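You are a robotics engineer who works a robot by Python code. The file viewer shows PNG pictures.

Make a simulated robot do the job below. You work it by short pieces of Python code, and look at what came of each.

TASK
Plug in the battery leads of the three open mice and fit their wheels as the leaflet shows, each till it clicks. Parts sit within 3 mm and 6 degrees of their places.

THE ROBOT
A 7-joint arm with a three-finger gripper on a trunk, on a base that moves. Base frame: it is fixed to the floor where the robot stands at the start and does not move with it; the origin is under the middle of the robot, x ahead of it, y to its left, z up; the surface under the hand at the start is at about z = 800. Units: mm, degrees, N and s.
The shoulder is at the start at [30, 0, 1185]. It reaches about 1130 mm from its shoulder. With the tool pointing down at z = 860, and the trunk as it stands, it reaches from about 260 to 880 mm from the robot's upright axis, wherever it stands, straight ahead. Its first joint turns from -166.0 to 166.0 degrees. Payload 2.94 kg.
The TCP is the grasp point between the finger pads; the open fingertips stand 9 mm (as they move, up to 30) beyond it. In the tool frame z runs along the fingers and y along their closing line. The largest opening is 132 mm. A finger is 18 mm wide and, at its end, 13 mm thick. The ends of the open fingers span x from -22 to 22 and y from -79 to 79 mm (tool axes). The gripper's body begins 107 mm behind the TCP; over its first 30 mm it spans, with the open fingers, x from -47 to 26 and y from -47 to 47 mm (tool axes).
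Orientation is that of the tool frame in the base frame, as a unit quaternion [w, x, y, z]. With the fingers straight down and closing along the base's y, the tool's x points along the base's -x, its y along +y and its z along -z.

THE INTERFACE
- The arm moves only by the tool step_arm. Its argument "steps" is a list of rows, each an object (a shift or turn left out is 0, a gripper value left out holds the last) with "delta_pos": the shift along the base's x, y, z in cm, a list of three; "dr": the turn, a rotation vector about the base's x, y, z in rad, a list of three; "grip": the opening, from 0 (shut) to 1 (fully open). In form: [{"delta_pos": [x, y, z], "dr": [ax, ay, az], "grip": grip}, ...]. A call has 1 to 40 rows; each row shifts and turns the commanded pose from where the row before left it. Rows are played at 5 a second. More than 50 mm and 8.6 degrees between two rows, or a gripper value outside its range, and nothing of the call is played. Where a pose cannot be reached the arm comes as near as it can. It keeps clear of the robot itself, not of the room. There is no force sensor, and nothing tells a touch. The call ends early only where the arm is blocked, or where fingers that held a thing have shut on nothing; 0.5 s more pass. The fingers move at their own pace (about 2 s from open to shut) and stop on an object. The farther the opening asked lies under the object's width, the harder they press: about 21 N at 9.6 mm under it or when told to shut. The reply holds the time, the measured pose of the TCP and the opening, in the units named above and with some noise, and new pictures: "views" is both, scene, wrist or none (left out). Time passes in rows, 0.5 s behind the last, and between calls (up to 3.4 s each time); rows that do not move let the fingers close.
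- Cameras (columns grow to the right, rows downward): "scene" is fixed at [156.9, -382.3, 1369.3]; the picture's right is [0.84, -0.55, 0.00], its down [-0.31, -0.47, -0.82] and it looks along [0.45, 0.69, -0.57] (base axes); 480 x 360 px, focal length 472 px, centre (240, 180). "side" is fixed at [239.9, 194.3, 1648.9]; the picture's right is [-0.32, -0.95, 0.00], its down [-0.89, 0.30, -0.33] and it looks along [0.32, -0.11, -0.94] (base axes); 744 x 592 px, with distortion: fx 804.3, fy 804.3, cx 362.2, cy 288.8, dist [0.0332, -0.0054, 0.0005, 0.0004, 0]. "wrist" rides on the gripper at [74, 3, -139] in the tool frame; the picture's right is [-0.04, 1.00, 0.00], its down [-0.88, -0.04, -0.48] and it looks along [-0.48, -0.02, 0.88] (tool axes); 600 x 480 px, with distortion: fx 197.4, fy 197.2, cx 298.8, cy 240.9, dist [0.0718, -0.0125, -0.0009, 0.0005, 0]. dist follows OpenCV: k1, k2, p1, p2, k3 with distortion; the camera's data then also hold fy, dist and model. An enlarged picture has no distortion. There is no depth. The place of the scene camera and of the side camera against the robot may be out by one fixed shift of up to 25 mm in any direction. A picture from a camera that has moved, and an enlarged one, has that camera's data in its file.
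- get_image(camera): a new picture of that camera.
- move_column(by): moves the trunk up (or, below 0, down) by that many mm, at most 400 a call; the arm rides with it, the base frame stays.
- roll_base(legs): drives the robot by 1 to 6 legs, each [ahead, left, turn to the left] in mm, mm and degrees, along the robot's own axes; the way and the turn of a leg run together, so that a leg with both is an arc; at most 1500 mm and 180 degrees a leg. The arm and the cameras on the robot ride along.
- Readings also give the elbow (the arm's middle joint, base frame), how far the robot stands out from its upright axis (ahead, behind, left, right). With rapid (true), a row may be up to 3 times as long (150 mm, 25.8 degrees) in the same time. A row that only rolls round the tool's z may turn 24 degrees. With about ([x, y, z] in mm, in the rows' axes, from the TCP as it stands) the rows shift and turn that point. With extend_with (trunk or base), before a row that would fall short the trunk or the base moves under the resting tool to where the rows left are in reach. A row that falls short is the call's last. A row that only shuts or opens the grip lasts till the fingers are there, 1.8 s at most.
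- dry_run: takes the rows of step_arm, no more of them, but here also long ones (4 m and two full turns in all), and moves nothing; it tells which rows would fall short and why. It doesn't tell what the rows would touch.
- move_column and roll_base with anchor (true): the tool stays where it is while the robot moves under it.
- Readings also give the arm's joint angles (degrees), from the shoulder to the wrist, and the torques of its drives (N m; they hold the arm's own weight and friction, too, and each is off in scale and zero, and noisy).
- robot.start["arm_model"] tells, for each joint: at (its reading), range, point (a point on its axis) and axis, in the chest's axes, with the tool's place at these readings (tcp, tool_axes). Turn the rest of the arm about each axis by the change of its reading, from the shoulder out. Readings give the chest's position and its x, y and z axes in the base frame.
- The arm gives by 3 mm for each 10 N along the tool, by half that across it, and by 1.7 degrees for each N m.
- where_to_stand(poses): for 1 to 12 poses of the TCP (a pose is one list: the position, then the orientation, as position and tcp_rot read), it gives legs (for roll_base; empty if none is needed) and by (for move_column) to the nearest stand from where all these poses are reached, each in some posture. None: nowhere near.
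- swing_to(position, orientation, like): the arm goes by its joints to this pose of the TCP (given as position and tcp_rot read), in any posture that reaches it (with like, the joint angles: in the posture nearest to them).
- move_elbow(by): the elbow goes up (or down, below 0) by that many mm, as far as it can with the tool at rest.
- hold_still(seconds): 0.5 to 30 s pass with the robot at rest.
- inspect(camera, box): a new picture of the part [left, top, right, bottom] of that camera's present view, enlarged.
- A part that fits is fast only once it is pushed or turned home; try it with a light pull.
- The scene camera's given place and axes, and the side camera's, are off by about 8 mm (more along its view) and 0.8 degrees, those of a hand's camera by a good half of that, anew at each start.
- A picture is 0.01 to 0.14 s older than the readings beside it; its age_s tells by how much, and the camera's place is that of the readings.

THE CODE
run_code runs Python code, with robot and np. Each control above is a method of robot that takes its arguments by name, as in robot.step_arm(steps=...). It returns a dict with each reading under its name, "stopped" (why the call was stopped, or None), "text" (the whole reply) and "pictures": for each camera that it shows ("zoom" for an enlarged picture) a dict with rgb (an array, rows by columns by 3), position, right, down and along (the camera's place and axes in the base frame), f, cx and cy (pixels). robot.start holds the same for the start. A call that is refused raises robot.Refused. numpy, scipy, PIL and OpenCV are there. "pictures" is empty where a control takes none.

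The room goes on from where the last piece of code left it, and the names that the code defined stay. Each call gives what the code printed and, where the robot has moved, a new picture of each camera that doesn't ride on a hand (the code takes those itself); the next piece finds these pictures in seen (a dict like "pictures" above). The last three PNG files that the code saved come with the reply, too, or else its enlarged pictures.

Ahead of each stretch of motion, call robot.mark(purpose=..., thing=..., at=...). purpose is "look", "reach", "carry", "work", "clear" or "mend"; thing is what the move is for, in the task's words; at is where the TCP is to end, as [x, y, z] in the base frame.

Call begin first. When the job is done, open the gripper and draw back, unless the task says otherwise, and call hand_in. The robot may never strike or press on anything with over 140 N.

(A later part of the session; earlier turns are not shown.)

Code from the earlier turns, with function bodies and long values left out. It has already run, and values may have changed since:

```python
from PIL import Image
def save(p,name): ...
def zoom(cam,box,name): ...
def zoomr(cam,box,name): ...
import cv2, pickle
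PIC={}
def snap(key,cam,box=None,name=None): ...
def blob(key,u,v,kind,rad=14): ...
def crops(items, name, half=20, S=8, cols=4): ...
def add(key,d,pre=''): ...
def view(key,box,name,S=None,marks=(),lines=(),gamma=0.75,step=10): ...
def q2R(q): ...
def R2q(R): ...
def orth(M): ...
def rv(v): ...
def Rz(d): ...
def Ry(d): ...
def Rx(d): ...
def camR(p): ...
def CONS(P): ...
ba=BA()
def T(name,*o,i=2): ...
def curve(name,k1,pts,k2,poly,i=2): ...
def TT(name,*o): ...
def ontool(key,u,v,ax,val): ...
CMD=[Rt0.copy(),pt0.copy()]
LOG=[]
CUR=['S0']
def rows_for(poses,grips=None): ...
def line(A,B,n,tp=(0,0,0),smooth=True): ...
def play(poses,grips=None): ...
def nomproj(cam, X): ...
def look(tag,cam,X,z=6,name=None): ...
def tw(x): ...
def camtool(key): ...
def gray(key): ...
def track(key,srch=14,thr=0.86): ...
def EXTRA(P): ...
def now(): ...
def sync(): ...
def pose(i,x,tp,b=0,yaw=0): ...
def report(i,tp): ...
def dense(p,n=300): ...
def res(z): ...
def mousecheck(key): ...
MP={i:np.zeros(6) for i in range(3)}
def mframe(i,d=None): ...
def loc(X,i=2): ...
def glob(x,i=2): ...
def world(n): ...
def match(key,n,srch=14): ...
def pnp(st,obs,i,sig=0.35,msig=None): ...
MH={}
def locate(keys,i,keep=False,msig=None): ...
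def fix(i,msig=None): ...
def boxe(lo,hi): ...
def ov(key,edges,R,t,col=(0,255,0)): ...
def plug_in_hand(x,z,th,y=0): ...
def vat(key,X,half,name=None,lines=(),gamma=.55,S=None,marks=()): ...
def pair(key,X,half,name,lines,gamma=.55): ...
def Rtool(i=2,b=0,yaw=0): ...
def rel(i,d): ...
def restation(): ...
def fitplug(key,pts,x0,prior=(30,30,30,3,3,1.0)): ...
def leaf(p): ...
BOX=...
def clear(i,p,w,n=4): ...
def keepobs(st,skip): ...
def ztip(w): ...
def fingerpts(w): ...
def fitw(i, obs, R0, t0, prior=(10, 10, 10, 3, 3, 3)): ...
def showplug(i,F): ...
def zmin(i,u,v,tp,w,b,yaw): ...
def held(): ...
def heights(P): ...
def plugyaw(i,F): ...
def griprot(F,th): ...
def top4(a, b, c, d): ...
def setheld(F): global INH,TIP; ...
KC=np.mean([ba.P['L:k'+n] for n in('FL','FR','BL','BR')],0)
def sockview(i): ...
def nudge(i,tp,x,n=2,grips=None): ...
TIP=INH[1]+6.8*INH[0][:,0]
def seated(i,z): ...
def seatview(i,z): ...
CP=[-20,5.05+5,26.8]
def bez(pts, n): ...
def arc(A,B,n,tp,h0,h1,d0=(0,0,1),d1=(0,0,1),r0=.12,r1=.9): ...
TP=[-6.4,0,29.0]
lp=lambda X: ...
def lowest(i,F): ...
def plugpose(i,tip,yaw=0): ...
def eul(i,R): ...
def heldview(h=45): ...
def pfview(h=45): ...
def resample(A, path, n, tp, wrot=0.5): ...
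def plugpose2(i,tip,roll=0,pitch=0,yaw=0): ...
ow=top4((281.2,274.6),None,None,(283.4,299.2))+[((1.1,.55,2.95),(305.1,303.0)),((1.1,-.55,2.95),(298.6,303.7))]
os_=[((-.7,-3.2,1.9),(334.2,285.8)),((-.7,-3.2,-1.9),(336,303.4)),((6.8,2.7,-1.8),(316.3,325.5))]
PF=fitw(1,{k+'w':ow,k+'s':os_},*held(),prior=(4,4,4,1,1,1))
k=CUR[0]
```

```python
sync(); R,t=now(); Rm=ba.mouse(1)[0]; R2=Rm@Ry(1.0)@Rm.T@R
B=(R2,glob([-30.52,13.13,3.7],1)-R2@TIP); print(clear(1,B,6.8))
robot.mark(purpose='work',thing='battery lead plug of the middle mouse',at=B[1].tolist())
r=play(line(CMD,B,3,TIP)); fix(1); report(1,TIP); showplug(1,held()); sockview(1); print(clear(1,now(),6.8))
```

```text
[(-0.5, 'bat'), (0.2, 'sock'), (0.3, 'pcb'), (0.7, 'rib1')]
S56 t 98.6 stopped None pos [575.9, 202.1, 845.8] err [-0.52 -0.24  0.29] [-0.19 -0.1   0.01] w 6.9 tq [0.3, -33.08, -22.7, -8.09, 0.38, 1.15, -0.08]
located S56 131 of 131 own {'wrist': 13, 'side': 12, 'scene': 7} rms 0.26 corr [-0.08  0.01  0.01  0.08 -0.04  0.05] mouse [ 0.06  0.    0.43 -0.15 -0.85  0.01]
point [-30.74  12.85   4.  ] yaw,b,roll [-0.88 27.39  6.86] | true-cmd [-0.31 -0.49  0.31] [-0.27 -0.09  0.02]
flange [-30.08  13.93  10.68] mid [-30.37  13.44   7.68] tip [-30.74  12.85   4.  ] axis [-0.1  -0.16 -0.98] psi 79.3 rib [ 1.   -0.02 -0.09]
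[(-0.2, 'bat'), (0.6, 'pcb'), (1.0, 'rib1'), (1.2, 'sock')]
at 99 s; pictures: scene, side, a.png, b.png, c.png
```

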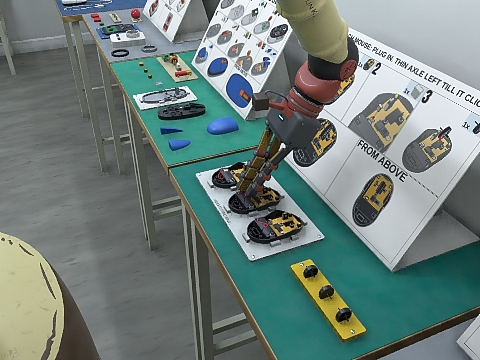

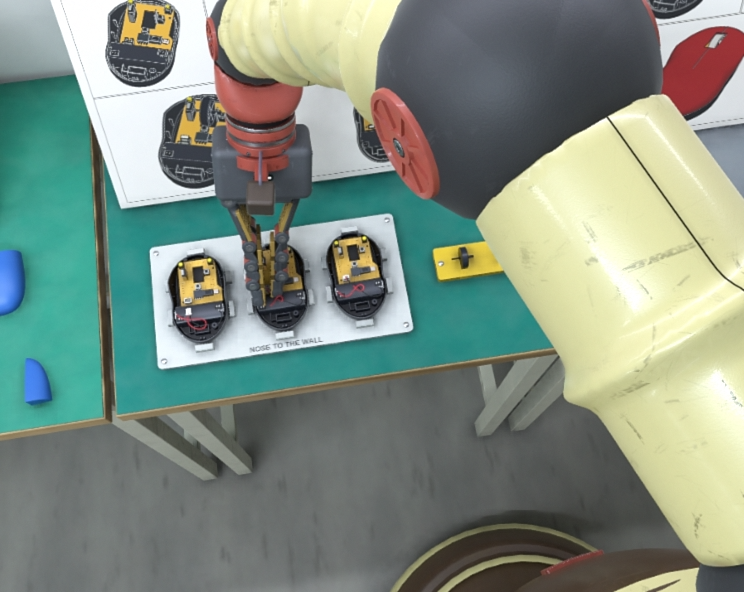

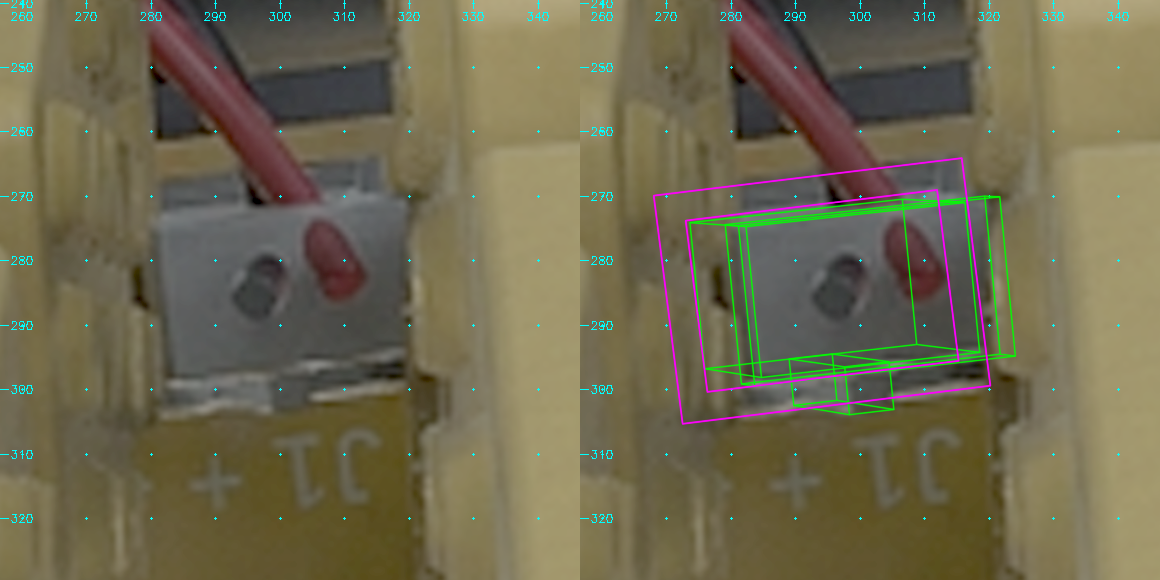

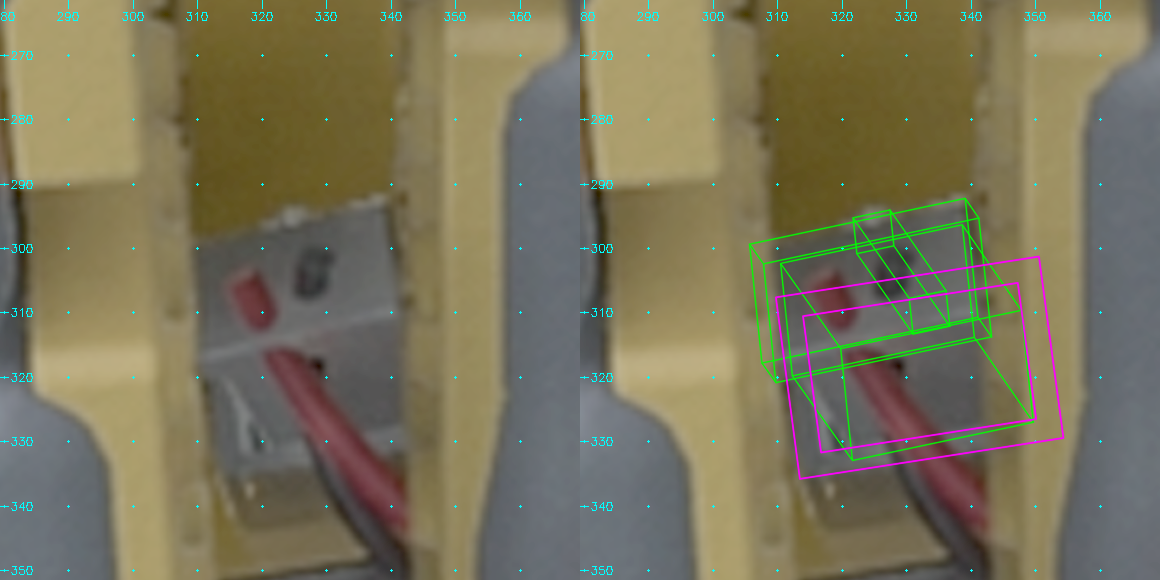

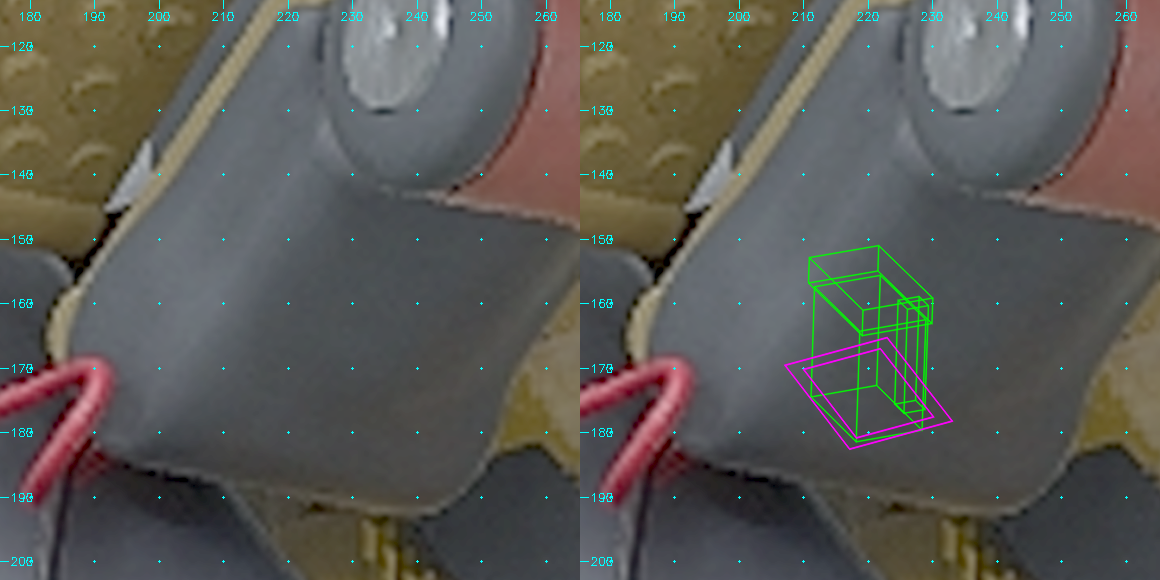

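```python
sync(); B=rel(1,[.2,.25,-.7])
r=play(line(CMD,B,2)); fix(1); report(1,TIP); print(clear(1,now(),6.8))
tz=loc(tw(TIP),1)
if tz[2]<3.9:
    robot.mark(purpose='clear',thing='battery lead plug of the middle mouse',at=(now()[1]+[0,0,7]).tolist())
    sync(); r=play([rel(1,[0,0,0])],[10.2]); fix(1); report(1,TIP); print(clear(1,now(),r['width']))
sockview(1)
```

```text
S57 t 99.2 stopped None pos [577.0, 202.6, 845.7] err [0.78 0.33 0.55] [-0.02  0.11  0.03] w 6.9 tq [0.04, -34.84, -22.2, -8.77, 0.43, 1.06, -0.02]
located S57 125 of 125 own {'wrist': 12, 'side': 11, 'scene': 6} rms 0.24 corr [ 0.01 -0.09 -0.01 -0.47 -0.56 -0.61] mouse [ 0.05  0.01  0.29  0.31 -0.78  0.01]
point [-30.7   12.83   3.25] yaw,b,roll [-0.87 27.42  6.84] | true-cmd [ 0.33 -0.19 -0.05] [-0.01  0.03  0.01]
[(-0.9, 'bat'), (-0.2, 'pcb'), (0.2, 'rib1'), (0.4, 'sock')]
S58 t 100.0 stopped None pos [575.8, 203.0, 846.8] err [-0.73  0.96  1.71] [-0.01  0.09  0.01] w 9.7 tq [0.21, -32.91, -22.35, -8.38, 0.5, 0.99, -0.04]
located S58 138 of 139 own {'wrist': 21, 'side': 12, 'scene': 7} rms 0.25 corr [-0.06 -0.03 -0.03  0.45 -0.36 -1.15] mouse [ 0.07 -0.07  1.37 -0.38  0.37 -0.09]
point [-30.17  12.19   3.91] yaw,b,roll [-0.92 27.46  6.75] | true-cmd [-0.4   0.5   0.56] [-0.07  0.05 -0.01]
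[(-0.6, 'bat'), (0.3, 'pcb'), (0.3, 'wall'), (1.1, 'rib1')]
at 100 s; pictures: scene, side, a.png, b.png, c.png
```

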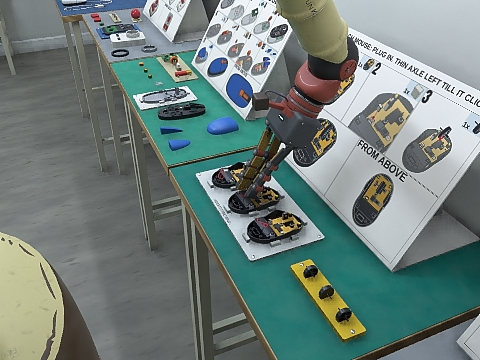

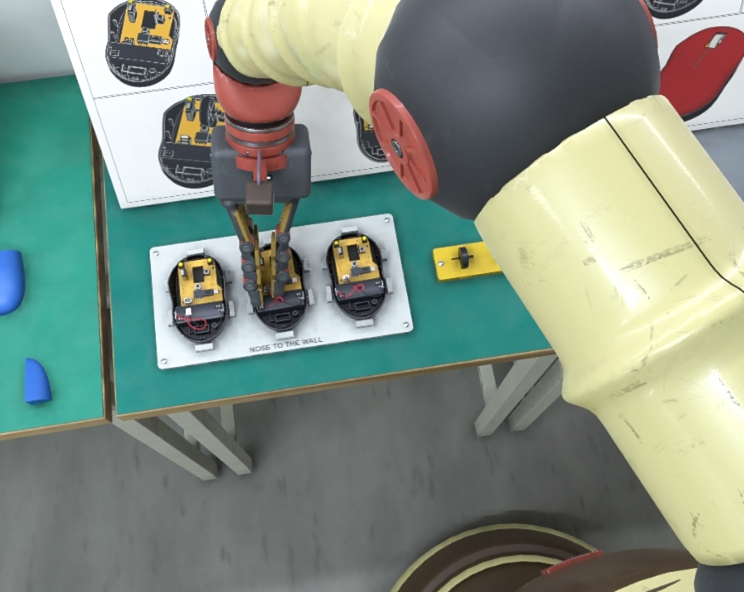

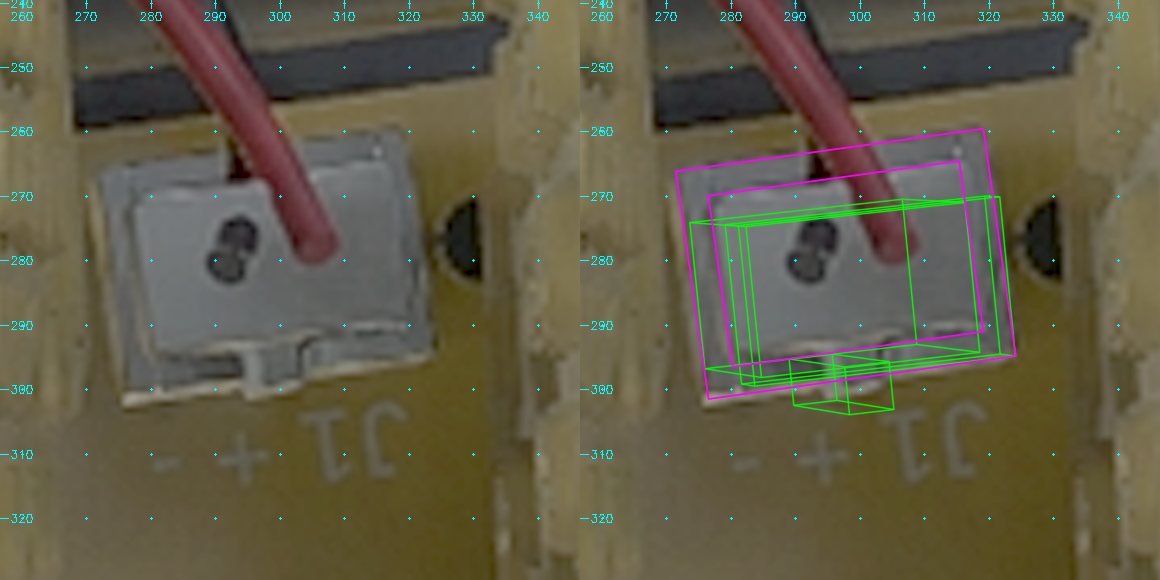

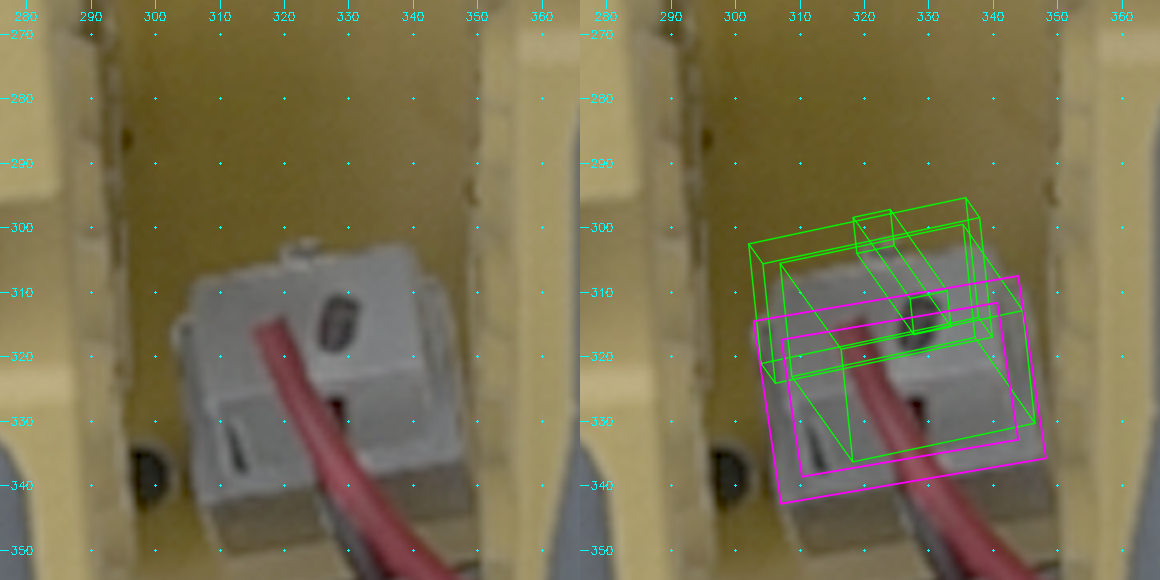

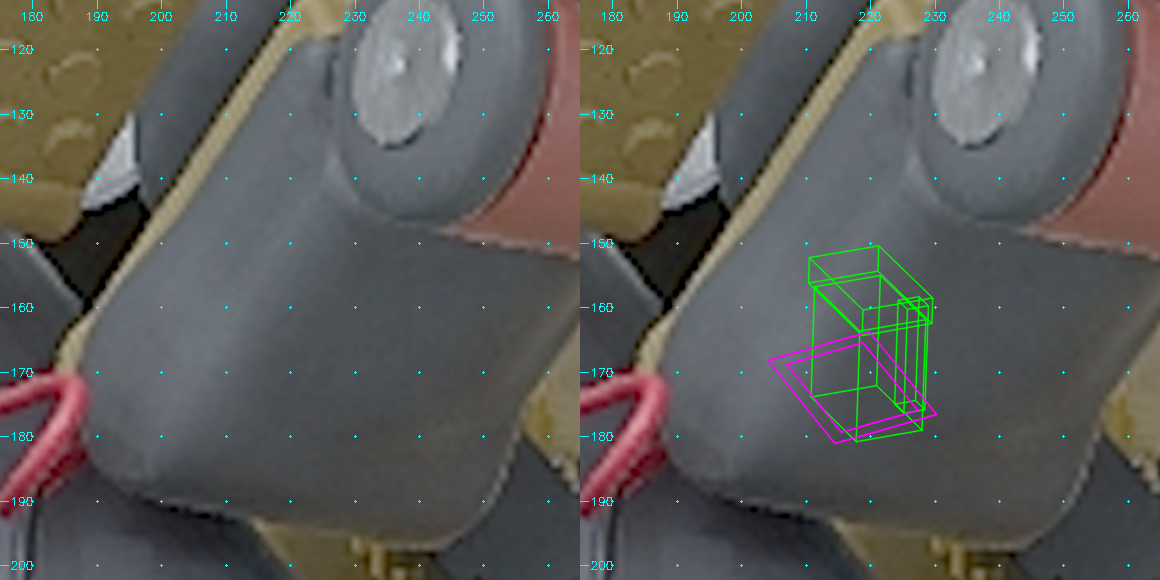

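```python
k=CUR[0]
ow=top4((277.6,270.6),(317.8,265.2),(320.8,289.6),(280.6,295))
os_=[((-.7,-3.2,1.9),(339.5,302.6)),((-.7,-3.2,-1.9),(341.8,321)),((-.7,3.2,1.9),(305.8,308.2)),((-.7,3.2,-1.9),(308.3,326))]
PF=fitw(1,{k+'w':ow,k+'s':os_},*seated(1,2),prior=(6,6,6,1,1,2)); print(loc(PF[1]-.7*PF[0][:,0],1)); pfview()
for L in LOG[24:30]:
    st=L['st']; R,t=ba.tool(st); print(st,L['r']['width'],loc(t+R@np.array(CP),2),loc(L['cmd'][1]+L['cmd'][0]@np.array(CP),2),L['r']['joint torques'])
```

```text
flange [-30.31  12.99   9.17] mid [-30.64  12.92   6.14] tip [-31.06  12.84   2.42] axis [-0.11 -0.02 -0.99] psi 83.5 rib [ 0.99 -0.01 -0.11]
maxres 1.1315580311940607
[-30.23  13.     9.87]
S31 6.3 [-17.98  24.17   2.31] [-18.08  23.5    2.71] [-0.62, -33.92, -20.98, -7.53, 0.38, 0.97, 0.05]
S32 10.1 [-18.3   22.55   9.37] [-18.    22.98   9.31] [0.35, -33.17, -21.54, -8.03, 0.24, 1.25, -0.08]
S33 10.1 [-30.82  12.71  14.3 ] [-30.47  13.22  14.52] [-0.1, -32.62, -20.95, -7.94, 0.29, 1.26, -0.08]
S34 9.6 [-30.11  13.58  10.89] [-30.72  13.11   7.5 ] [-0.41, -29.99, -19.25, -7.3, 0.31, 0.18, -0.16]
S35 9.6 [-30.26  14.79  10.23] [-31.42  12.92   4.5 ] [1.64, -25.88, -16.47, -6.64, -0.61, -1.03, 0.02]
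S36 12.5 [-34.5  110.7   20.09] [-33.14 109.27  19.57] [0.2, -29.27, -19.86, -7.3, 0.09, -0.15, -0.15]
at 100 s; pictures: a.png, b.png, c.png
```

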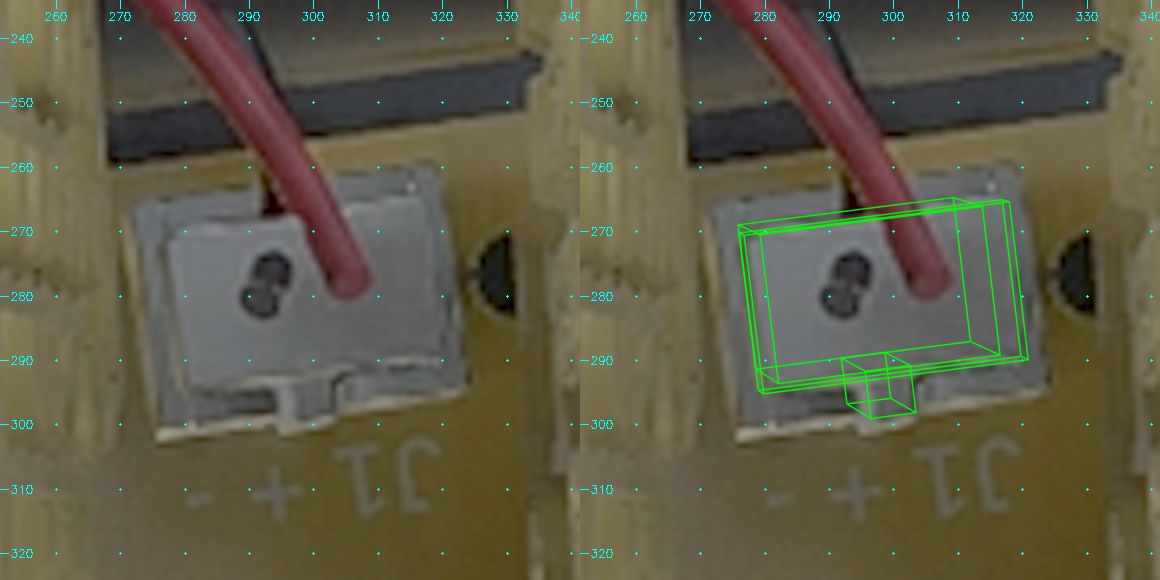

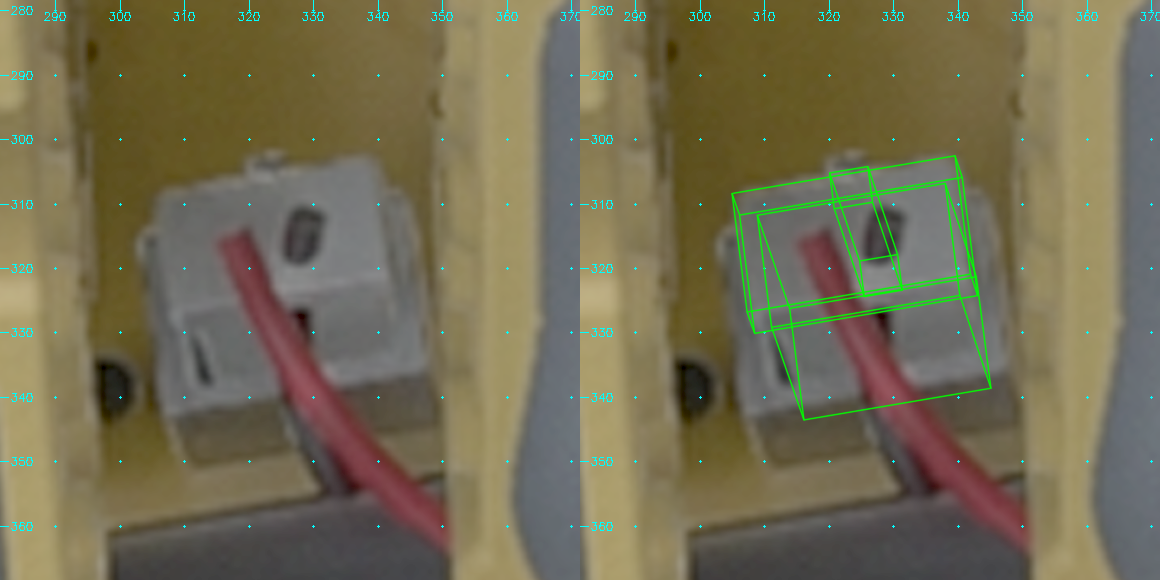

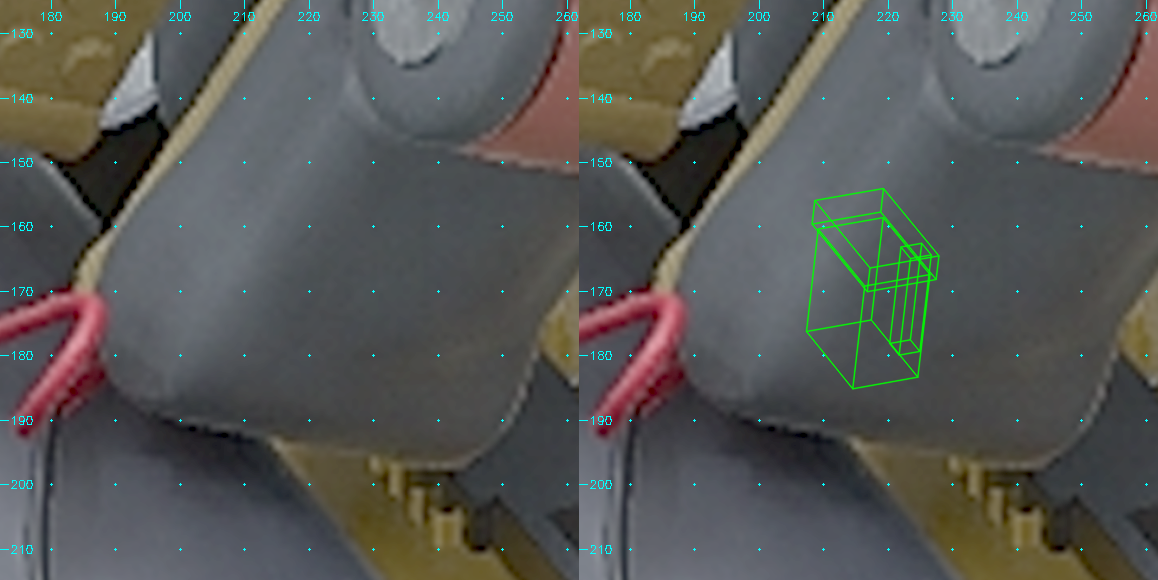

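```python
def plugclear(i,p,w,top=11.2):
    P=loc(fingerpts(w)@p[0].T+p[1],i); m=(abs(P[:,0]-KC[0])<3.3)&(abs(P[:,1]-KC[1])<3.5)
    return round(float(P[m,2].min()-top),1) if m.any() else 99
sync(); B=pose(1,[KC[0]+.1,KC[1]-.3,15],CP,b=27.5,yaw=0)
B=(ba.mouse(1)[0]@Rx(2)@ba.mouse(1)[0].T@B[0],None); B=(B[0],glob([KC[0]+.1,KC[1]-.3,15],1)-B[0]@np.array(CP))
A1=rel(1,[0,.3,7])
path=[rel(1,[0,.1,1.5]),rel(1,[0,.2,4.2]),A1]+arc(A1,B,6,CP,8,3)[1:]
for p in path: print(loc(p[1]+p[0]@np.array(CP),1),eul(1,p[0]),plugclear(1,p,9.7),clear(1,p,9.7,2))
assert min(plugclear(1,p,9.7) for p in path)>0.3
robot.mark(purpose='reach',thing='top of the battery lead plug of the middle mouse',at=B[1].tolist())
r=play(path); fix(1); report(1,CP); seatview(1,2.3)
```

```text
[-16.81  22.82   4.88] [-0.92 27.46  6.75] 16.2 [(0.9, 'bat'), (1.5, 'wall')]
[-16.8   22.92   7.58] [-0.92 27.46  6.75] 19.8 [(3.6, 'bat'), (3.8, 'wall')]
[-16.8   23.02  10.38] [-0.92 27.46  6.75] 23.5 [(6.2, 'wall'), (6.4, 'bat')]
[-17.76  22.31  15.98] [-0.52 27.44  6.21] 18.7 [(11.8, 'bat'), (13.0, 'pcb')]
[-22.17  19.02  17.75] [ 0.69 27.42  4.58] 6.7 [(12.2, 'bat'), (13.3, 'sock')]
[-26.88  15.51  17.73] [ 1.93 27.42  2.9 ] 4.4 [(10.7, 'bat'), (11.0, 'sock')]
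[-30.12  13.1   16.52] [ 2.41 27.43  2.25] 2.5 [(8.7, 'sock'), (8.8, 'bat')]
[-30.37  12.91  15.  ] [ 2.41 27.43  2.25] 1.0 [(7.2, 'bat'), (7.2, 'sock')]
S59 t 102.4 stopped None pos [563.5, 196.3, 857.7] err [ 0.7  -0.05 -0.39] [0.43 0.26 0.15] w 9.9 tq [0.48, -34.12, -22.21, -9.04, 0.39, 1.05, -0.04]
located S59 145 of 145 own {'wrist': 19, 'side': 9, 'scene': 10} rms 0.25 corr [-0.05 -0.14 -0.06 -0.56 -0.38 -0.32] mouse [-0.01  0.02  1.35 -0.31  0.41  0.01]
point [-30.39  12.66  14.27] yaw,b,roll [ 2.7  27.59  2.67] | true-cmd [ 0.09 -0.19 -0.65] [0.38 0.11 0.09]
at 103 s; pictures: scene, side, a.png, b.png, c.png
```

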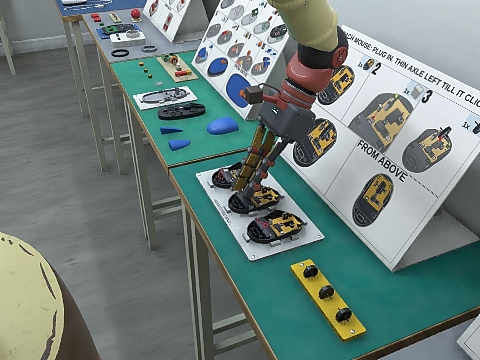

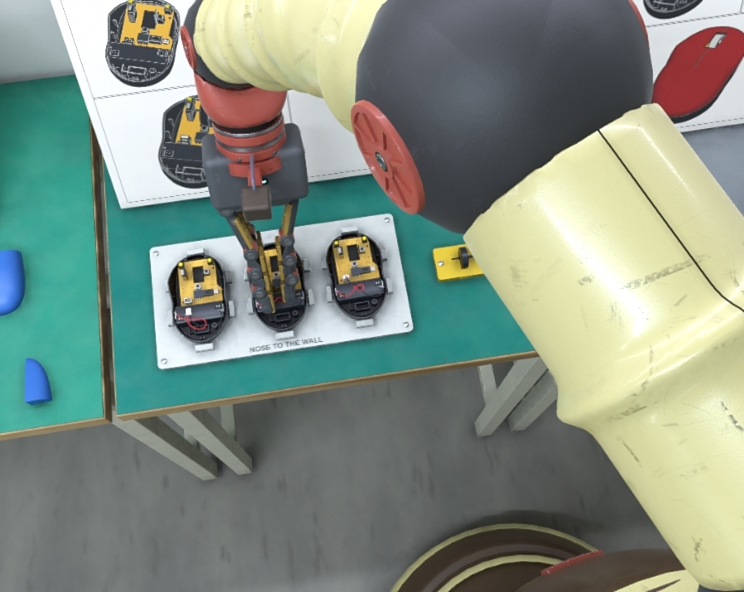

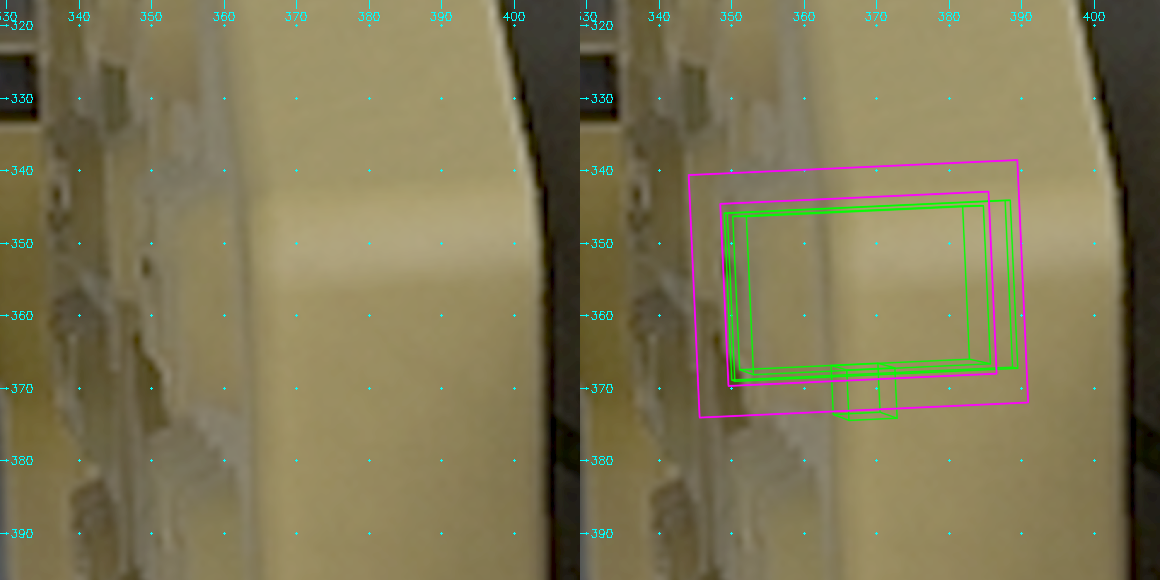

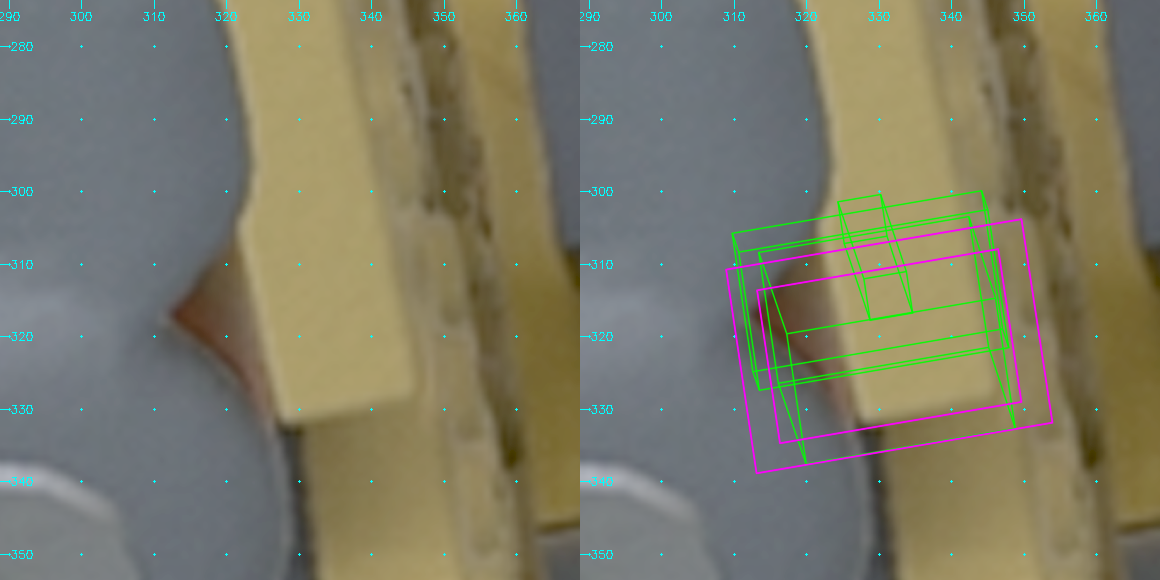

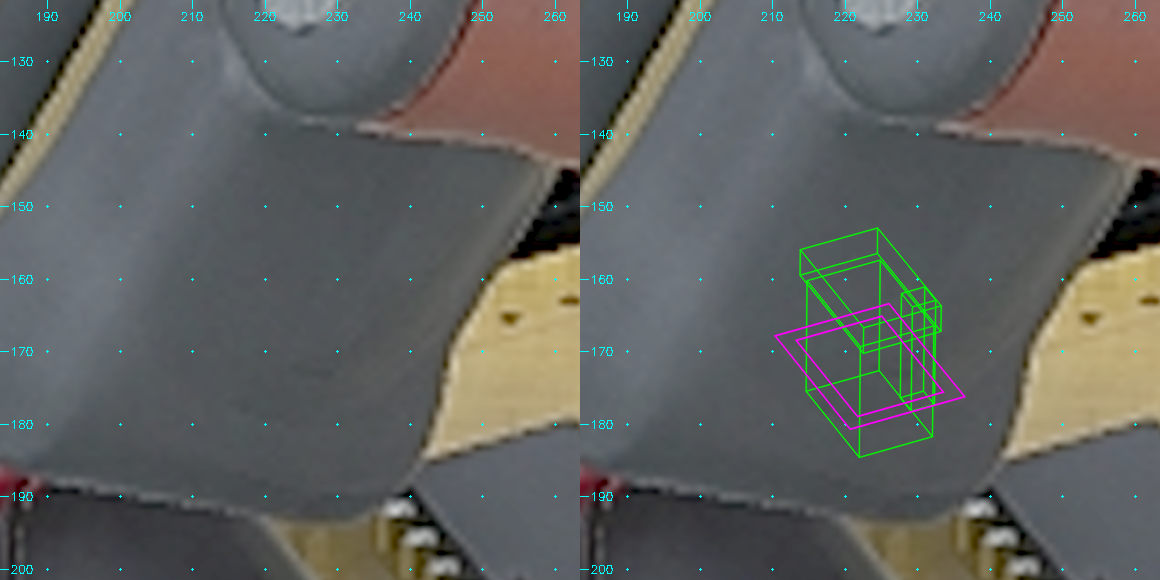

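```python
sync(); B=rel(1,[-.8,0,-9.7])
robot.mark(purpose='work',thing='battery lead plug of the middle mouse: press till it clicks',at=rel(1,[0,0,-4.2])[1].tolist())
r=play(line(CMD,B,5)); fix(1); report(1,CP); print(clear(1,now(),r['width']),plugclear(1,now(),r['width'],0))
vat(CUR[0]+'c',glob(KC,1),60,'c.png')
```

```text
S60 t 103.7 stopped None pos [562.1, 195.5, 852.0] err [-0.05 -0.55  4.32] [0.18 0.02 0.14] w 9.6 tq [0.95, -28.22, -18.83, -7.65, 0.04, -0.42, -0.17]
located S60 132 of 132 own {'wrist': 17, 'side': 9, 'scene': 6} rms 0.22 corr [-0.01 -0.19 -0.14  0.82  0.35  0.78] mouse [ 0.02  0.03  1.34 -0.32  0.41 -0.06]
point [-30.3   12.7    9.78] yaw,b,roll [ 2.79 27.44  2.87] | true-cmd [0.87 0.03 5.15] [ 0.16 -0.17 -0.01]
[(2.0, 'bat'), (2.0, 'sock'), (6.9, 'pcb'), (10.5, 'blockL')] 7.0
at 104 s; pictures: scene, side, c.png
```

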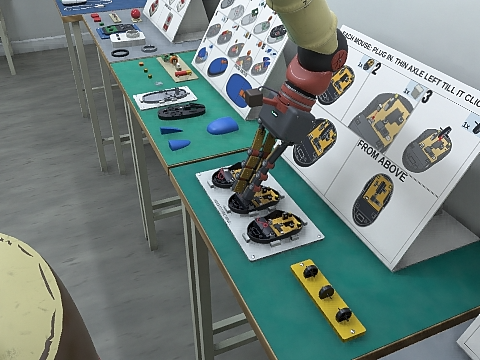

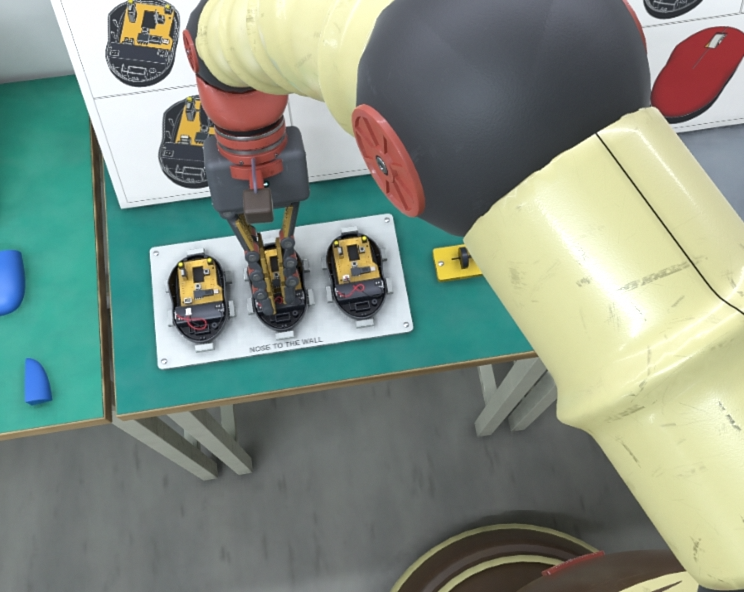

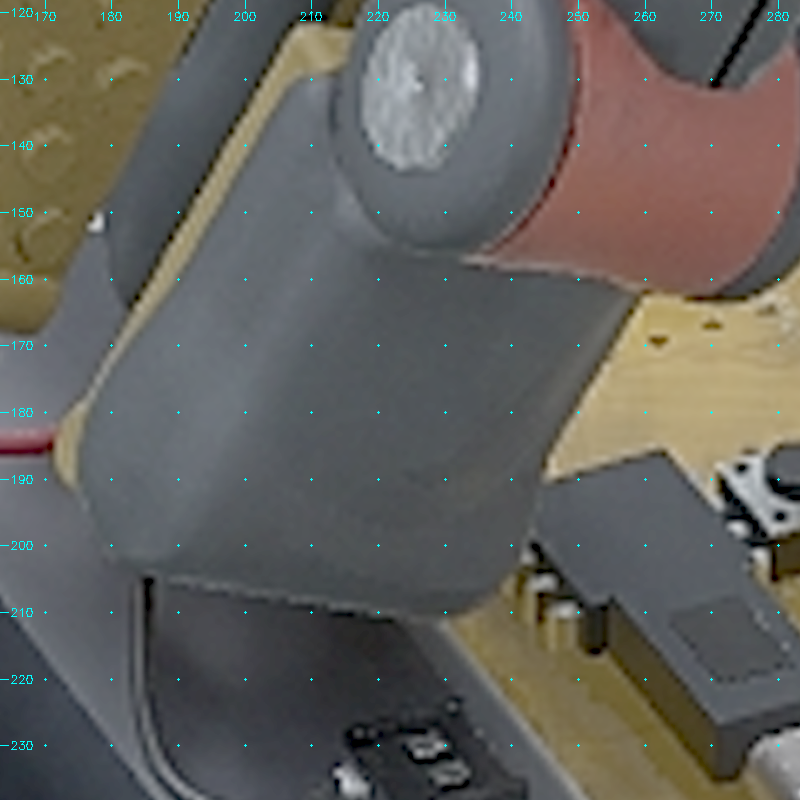

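```python
for L in LOG:
    st=L['st']; n=int(st[1:]); i=2 if n<36 else 1
    try:
        R,t=ba.tool(st); d=MH[st]['MP'][i] if st in MH else MP[i]; Rm,tm=mframe(i,d)
        print(st,'t',L['r']['t'],'w',L['r']['width'],'TP',(t+R@np.array(TP)-tm)@Rm,'cmdTP',(L['cmd'][1]+L['cmd'][0]@np.array(TP)-tm)@Rm,eul(i,R),L['r']['joint torques'][1])
    except Exception as e: print(st,L['r']['width'],'--',e)
```

```text
S1 t 4.0 w 13.8 TP [-50.85   9.38  54.39] cmdTP [-48.04  11.44  52.34] [ 0.02 -0.01  0.21] -24.85
S2 t 5.4 w 13.8 TP [-48.29  12.72  15.32] cmdTP [-48.1   12.59  16.18] [ 0.01 -0.21 -0.17] -27.12
S3 t 6.2 w 13.8 TP [-47.47  12.18  11.39] cmdTP [-48.1   12.59  10.78] [0.06 0.18 0.09] -24.59
S4 t 6.7 w 13.8 TP [-47.68  12.26  10.89] cmdTP [-48.2   12.54  10.48] [0.03 0.16 0.15] -25.68
S5 t 12.4 w 6.4 TP [-48.81  15.13  10.43] cmdTP [-47.73  13.71  10.42] [ 0.08 -0.01  0.49] -24.83
S6 t 13.9 w 12.3 TP [-49.22  13.59  12.31] cmdTP [-48.86  14.36  12.6 ] [0.08 0.17 0.01] -25.99
S7 t 14.8 w 5.2 TP [-49.85  16.03  11.23] cmdTP [-49.44  14.6   11.1 ] [0.11 0.13 0.1 ] -24.97
S9 t 17.1 w 13.0 TP [-49.83  14.09  10.32] cmdTP [-49.89  14.96   9.21] [0.11 0.01 0.13] -23.77
S12 t 21.8 w 13.0 TP [-49.06  13.44  10.6 ] cmdTP [-47.68  12.85  10.88] [-0.29 -6.74  0.08] -24.46
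S13 t 23.0 w 13.0 TP [-45.03  11.42  17.48] cmdTP [-44.68  12.26  17.92] [-0.26 -6.86  0.03] -24.91
S14 t 30.0 w 4.7 TP [-43.67  12.84  10.53] cmdTP [-43.88  12.3   11.01] [-0.3  -6.86  0.01] -25.32
S15 t 32.7 w 4.7 TP [-44.07   4.53  17.61] cmdTP [-44.33   5.36  16.71] [ 0.03 39.64 -0.06] -34.96
S17 t 34.0 w 12.0 TP [-45.52   4.79  15.05] cmdTP [-45.21   4.56  15.65] [-0.08 39.65 -0.19] -34.98
S19 t 36.5 w 12.0 TP [-45.3    5.09  13.12] cmdTP [-44.29   5.18  13.27] [-0.14 -9.84  0.06] -24.38
S20 t 37.7 w 5.1 TP [-45.25   5.81  12.75] cmdTP [-45.07   5.41  12.72] [-0.14 -9.74 -0.01] -24.65
S22 t 40.1 w 5.1 TP [-46.06   0.58  17.1 ] cmdTP [-45.99   1.3   16.81] [13.25 30.9   0.43] -33.68
S23 t 41.8 w 12.8 TP [-43.23   0.68  15.06] cmdTP [-44.48   0.02  15.03] [12.99 32.78 -0.1 ] -34.65
S24 t 46.6 w 12.8 TP [-43.6    2.01  21.82] cmdTP [-42.62   3.07  22.52] [-77.17  21.84   0.12] -27.2
S25 t 47.8 w 12.8 TP [-42.76   3.93  12.94] cmdTP [-42.65   3.05  13.35] [-77.2   21.79   0.06] -27.31
S26 t 48.6 w 12.8 TP [-43.6    4.86  13.77] cmdTP [-43.78   5.32  12.87] [-77.21  21.79   0.1 ] -27.66
S27 t 50.4 w 6.3 TP [-44.16   5.41  13.18] cmdTP [-43.8    5.84  12.99] [-77.24  21.73   0.02] -27.25
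S28 t 54.1 w 6.3 TP [-29.69  13.94  11.63] cmdTP [-31.16  13.32  11.15] [ 2.99 27.71  2.43] -33.76
S29 t 54.9 w 6.3 TP [-31.58  12.84   8.64] cmdTP [-31.14  13.3    8.83] [ 2.89 27.69  2.45] -33.76
S30 t 55.5 w 6.3 TP [-31.39  13.42   8.23] cmdTP [-31.16  13.19   8.13] [ 2.87 27.67  2.43] -33.55
S31 t 56.5 w 6.3 TP [-30.98  13.77   6.34] cmdTP [-31.08  13.1    6.75] [ 2.87 27.66  2.42] -33.92
S32 t 58.2 w 10.1 TP [-31.26  12.21  13.37] cmdTP [-30.96  12.64  13.29] [ 2.84 27.69  2.35] -33.17
S33 t 59.5 w 10.1 TP [-43.8    2.38  18.3 ] cmdTP [-43.45   2.87  18.52] [ 2.82 27.68  2.37] -32.62
S34 t 60.8 w 9.6 TP [-43.12   3.2   14.93] cmdTP [-43.72   2.73  11.56] [ 2.86 27.63  2.41] -29.99
S35 t 61.5 w 9.6 TP [-43.34   4.47  14.25] cmdTP [-44.49   2.62   8.58] [ 2.95 27.56  2.6 ] -25.88
S36 t 64.7 w 12.5 TP [-51.18  12.95  17.66] cmdTP [-49.8   11.6   17.04] [ 0.19 -1.59 -0.05] -29.27
S37 t 66.0 w 13.2 TP [-48.97   5.64  11.92] cmdTP [-50.36   6.89  10.69] [-0.34 -2.23  0.21] -26.17
S38 t 67.6 w 12.5 TP [-49.51   6.84  11.06] cmdTP [-50.14   7.75  10.34] [-0.38 -2.22  0.14] -27.64
S39 t 69.4 w 12.7 TP [-46.    10.02  14.49] cmdTP [-45.94   9.66  16.08] [ 0.78 -7.13 -0.36] -27.93
S40 t 71.1 w 3.5 TP [-44.71  10.99  12.13] cmdTP [-44.96  11.49  11.68] [ 0.78 -7.08 -0.41] -27.28
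S41 t 73.7 w 3.5 TP [-44.96   4.48  16.23] cmdTP [-45.11   4.03  16.32] [-0.98 40.12 -0.4 ] -37.24
S42 t 75.1 w 11.8 TP [-45.65   2.94  15.73] cmdTP [-45.44   3.9   15.83] [-1.   40.15 -0.43] -36.79
S43 t 78.0 w 11.8 TP [-45.66   3.5   13.7 ] cmdTP [-44.97   4.06  13.21] [-0.24 -9.93  0.25] -26.4
S45 t 80.1 w 4.9 TP [-44.84   5.34  12.62] cmdTP [-45.04   6.32  12.2 ] [-0.21 -9.8   0.1 ] -26.31
S47 t 85.0 w 4.9 TP [-40.46   5.29  16.13] cmdTP [-42.13   5.87  18.1 ] [-77.55  55.54  19.32] -23.5
S48 t 86.2 w 15.1 TP [-42.57   6.1   16.14] cmdTP [-40.53   5.18  16.15] [-78.1   55.76  18.68] -25.22
S50 t 91.6 w 15.1 TP [-42.94   7.21  23.81] cmdTP [-43.71   5.84  23.81] [13.7  19.02  0.04] -32.42
S51 t 93.1 w 10.7 TP [-44.69   2.84  15.46] cmdTP [-44.96   3.93  13.94] [10.96 12.7  -9.32] -31.68
S53 t 94.0 w 10.2 TP [-46.59   4.95  13.8 ] cmdTP [-46.03   3.93  13.9 ] [ 11.95   6.89 -13.06] -28.6
S54 t 95.1 w 6.9 TP [-46.55   4.66  13.07] cmdTP [-46.31   4.35  13.92] [ 11.96   7.03 -13.11] -30.79
S55 t 97.5 w 6.9 TP [-31.31  14.52  10.3 ] cmdTP [-31.33  14.34  10.89] [-0.76 26.53  7.15] -33.81
S56 t 98.6 w 6.9 TP [-31.4   14.2    6.78] cmdTP [-31.08  14.67   6.48] [-0.88 27.39  6.86] -33.08
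S57 t 99.2 w 6.9 TP [-31.37  14.18   6.03] cmdTP [-31.7   14.37   6.08] [-0.87 27.42  6.84] -34.84
S58 t 100.0 w 9.7 TP [-30.81  13.55   6.69] cmdTP [-30.43  13.03   6.13] [-0.92 27.46  6.75] -32.91
S59 t 102.4 w 9.9 TP [-43.44   2.42  18.2 ] cmdTP [-43.56   2.66  18.87] [ 2.7  27.59  2.67] -34.12
S60 t 103.7 w 9.6 TP [-43.37   2.44  13.65] cmdTP [-44.23   2.44   8.57] [ 2.79 27.44  2.87] -28.22
at 104 s; pictures: none, as the robot has not moved
```

```python
def sheet(keys,box,name,S=3,cols=4):
    ims=[]
    for k in keys:
        if k in PIC:
            t=view(k,box,None,S=S,gamma=.55,step=50); cv2.putText(t,k,(20,40),0,.7,(255,255,255),2); ims.append(t)
    while len(ims)%cols: ims.append(np.zeros_like(ims[0]))
    Image.fromarray(np.vstack([np.hstack(ims[j:j+cols]) for j in range(0,len(ims),cols)])).save(name)
print([k for k in PIC if k[:2] in('S2','S3','S4','S5','S6','S7','S8') and not k[2].isdigit()])
sheet(['S2w','S3w','S4w','S5w','S6w','S7w','S36w','S37w','S38w','S39w'],[230,200,370,350],'a.png',S=2.6,cols=4)
k=look('p0','side',glob([-48,8,10],0),6); vat(k,glob([-50,8,10],0),130,'b.png')
k=look('p0w','wrist',glob([-48,8,10],0),6); vat(k,glob([-50,8,10],0),130,'c.png')
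print(BOX)
```

```text
['S2w', 'S2w1', 'S2w2', 'S2w3', 'S2c', 'S3w', 'S3w1', 'S3w2', 'S3w3', 'S3c', 'S4w', 'S4w1', 'S4w2', 'S4w3', 'S4c', 'S5w', 'S5w1', 'S5w2', 'S5w3', 'S5c', 'S5s', 'S6w', 'S6w1', 'S6w2', 'S6w3', 'S6c', 'S6s', 'S7w', 'S7w1', 'S7w2', 'S7w3', 'S7c', 'S7s', 'S8w', 'S8w1', 'S8w2', 'S8w3', 'S8c', 'S8s']
{'sock': (-33.4, -27.7, 9.4, 17.1, 4.95), 'chip': (-30.5, -18, -21, 6.6, 3.0), 'sc': (-17.9, -12.3, -1.6, 4, 3.9), 'enc': (-5.5, 5.5, 11.7, 16.7, 13.1), 'sw3': (-2.9, 2.8, -13, -7.4, 6.5), 'forkB': (-3.5, -2, -7.1, -6, 11.4), 'forkF': (2, 3.5, -7.1, -6, 11.4), 'sw1': (9.2, 15, 14.3, 20.1, 7.9), 'sw2': (9.2, 15, -17.8, -12, 7.9), 'termL': (-52, -42, 25, 27.6, 12.2), 'blockL': (-56.5, -50, 18, 25.5, 10.9), 'blockR': (-48.5, -41, -24, -16, 10.9), 'termR': (-52, -42, -25, -19, 12.2), 'recv': (-69.5, -60, -8, 16, 3.7), 'rib1': (-24.5, -23.4, 27.3, 30, 5.8), 'rib2': (-10.5, -9.4, 27.3, 31, 5.6), 'pcb': (-35, 16, -23, 22, 0)}
at 104 s; pictures: a.png, b.png, c.png
```

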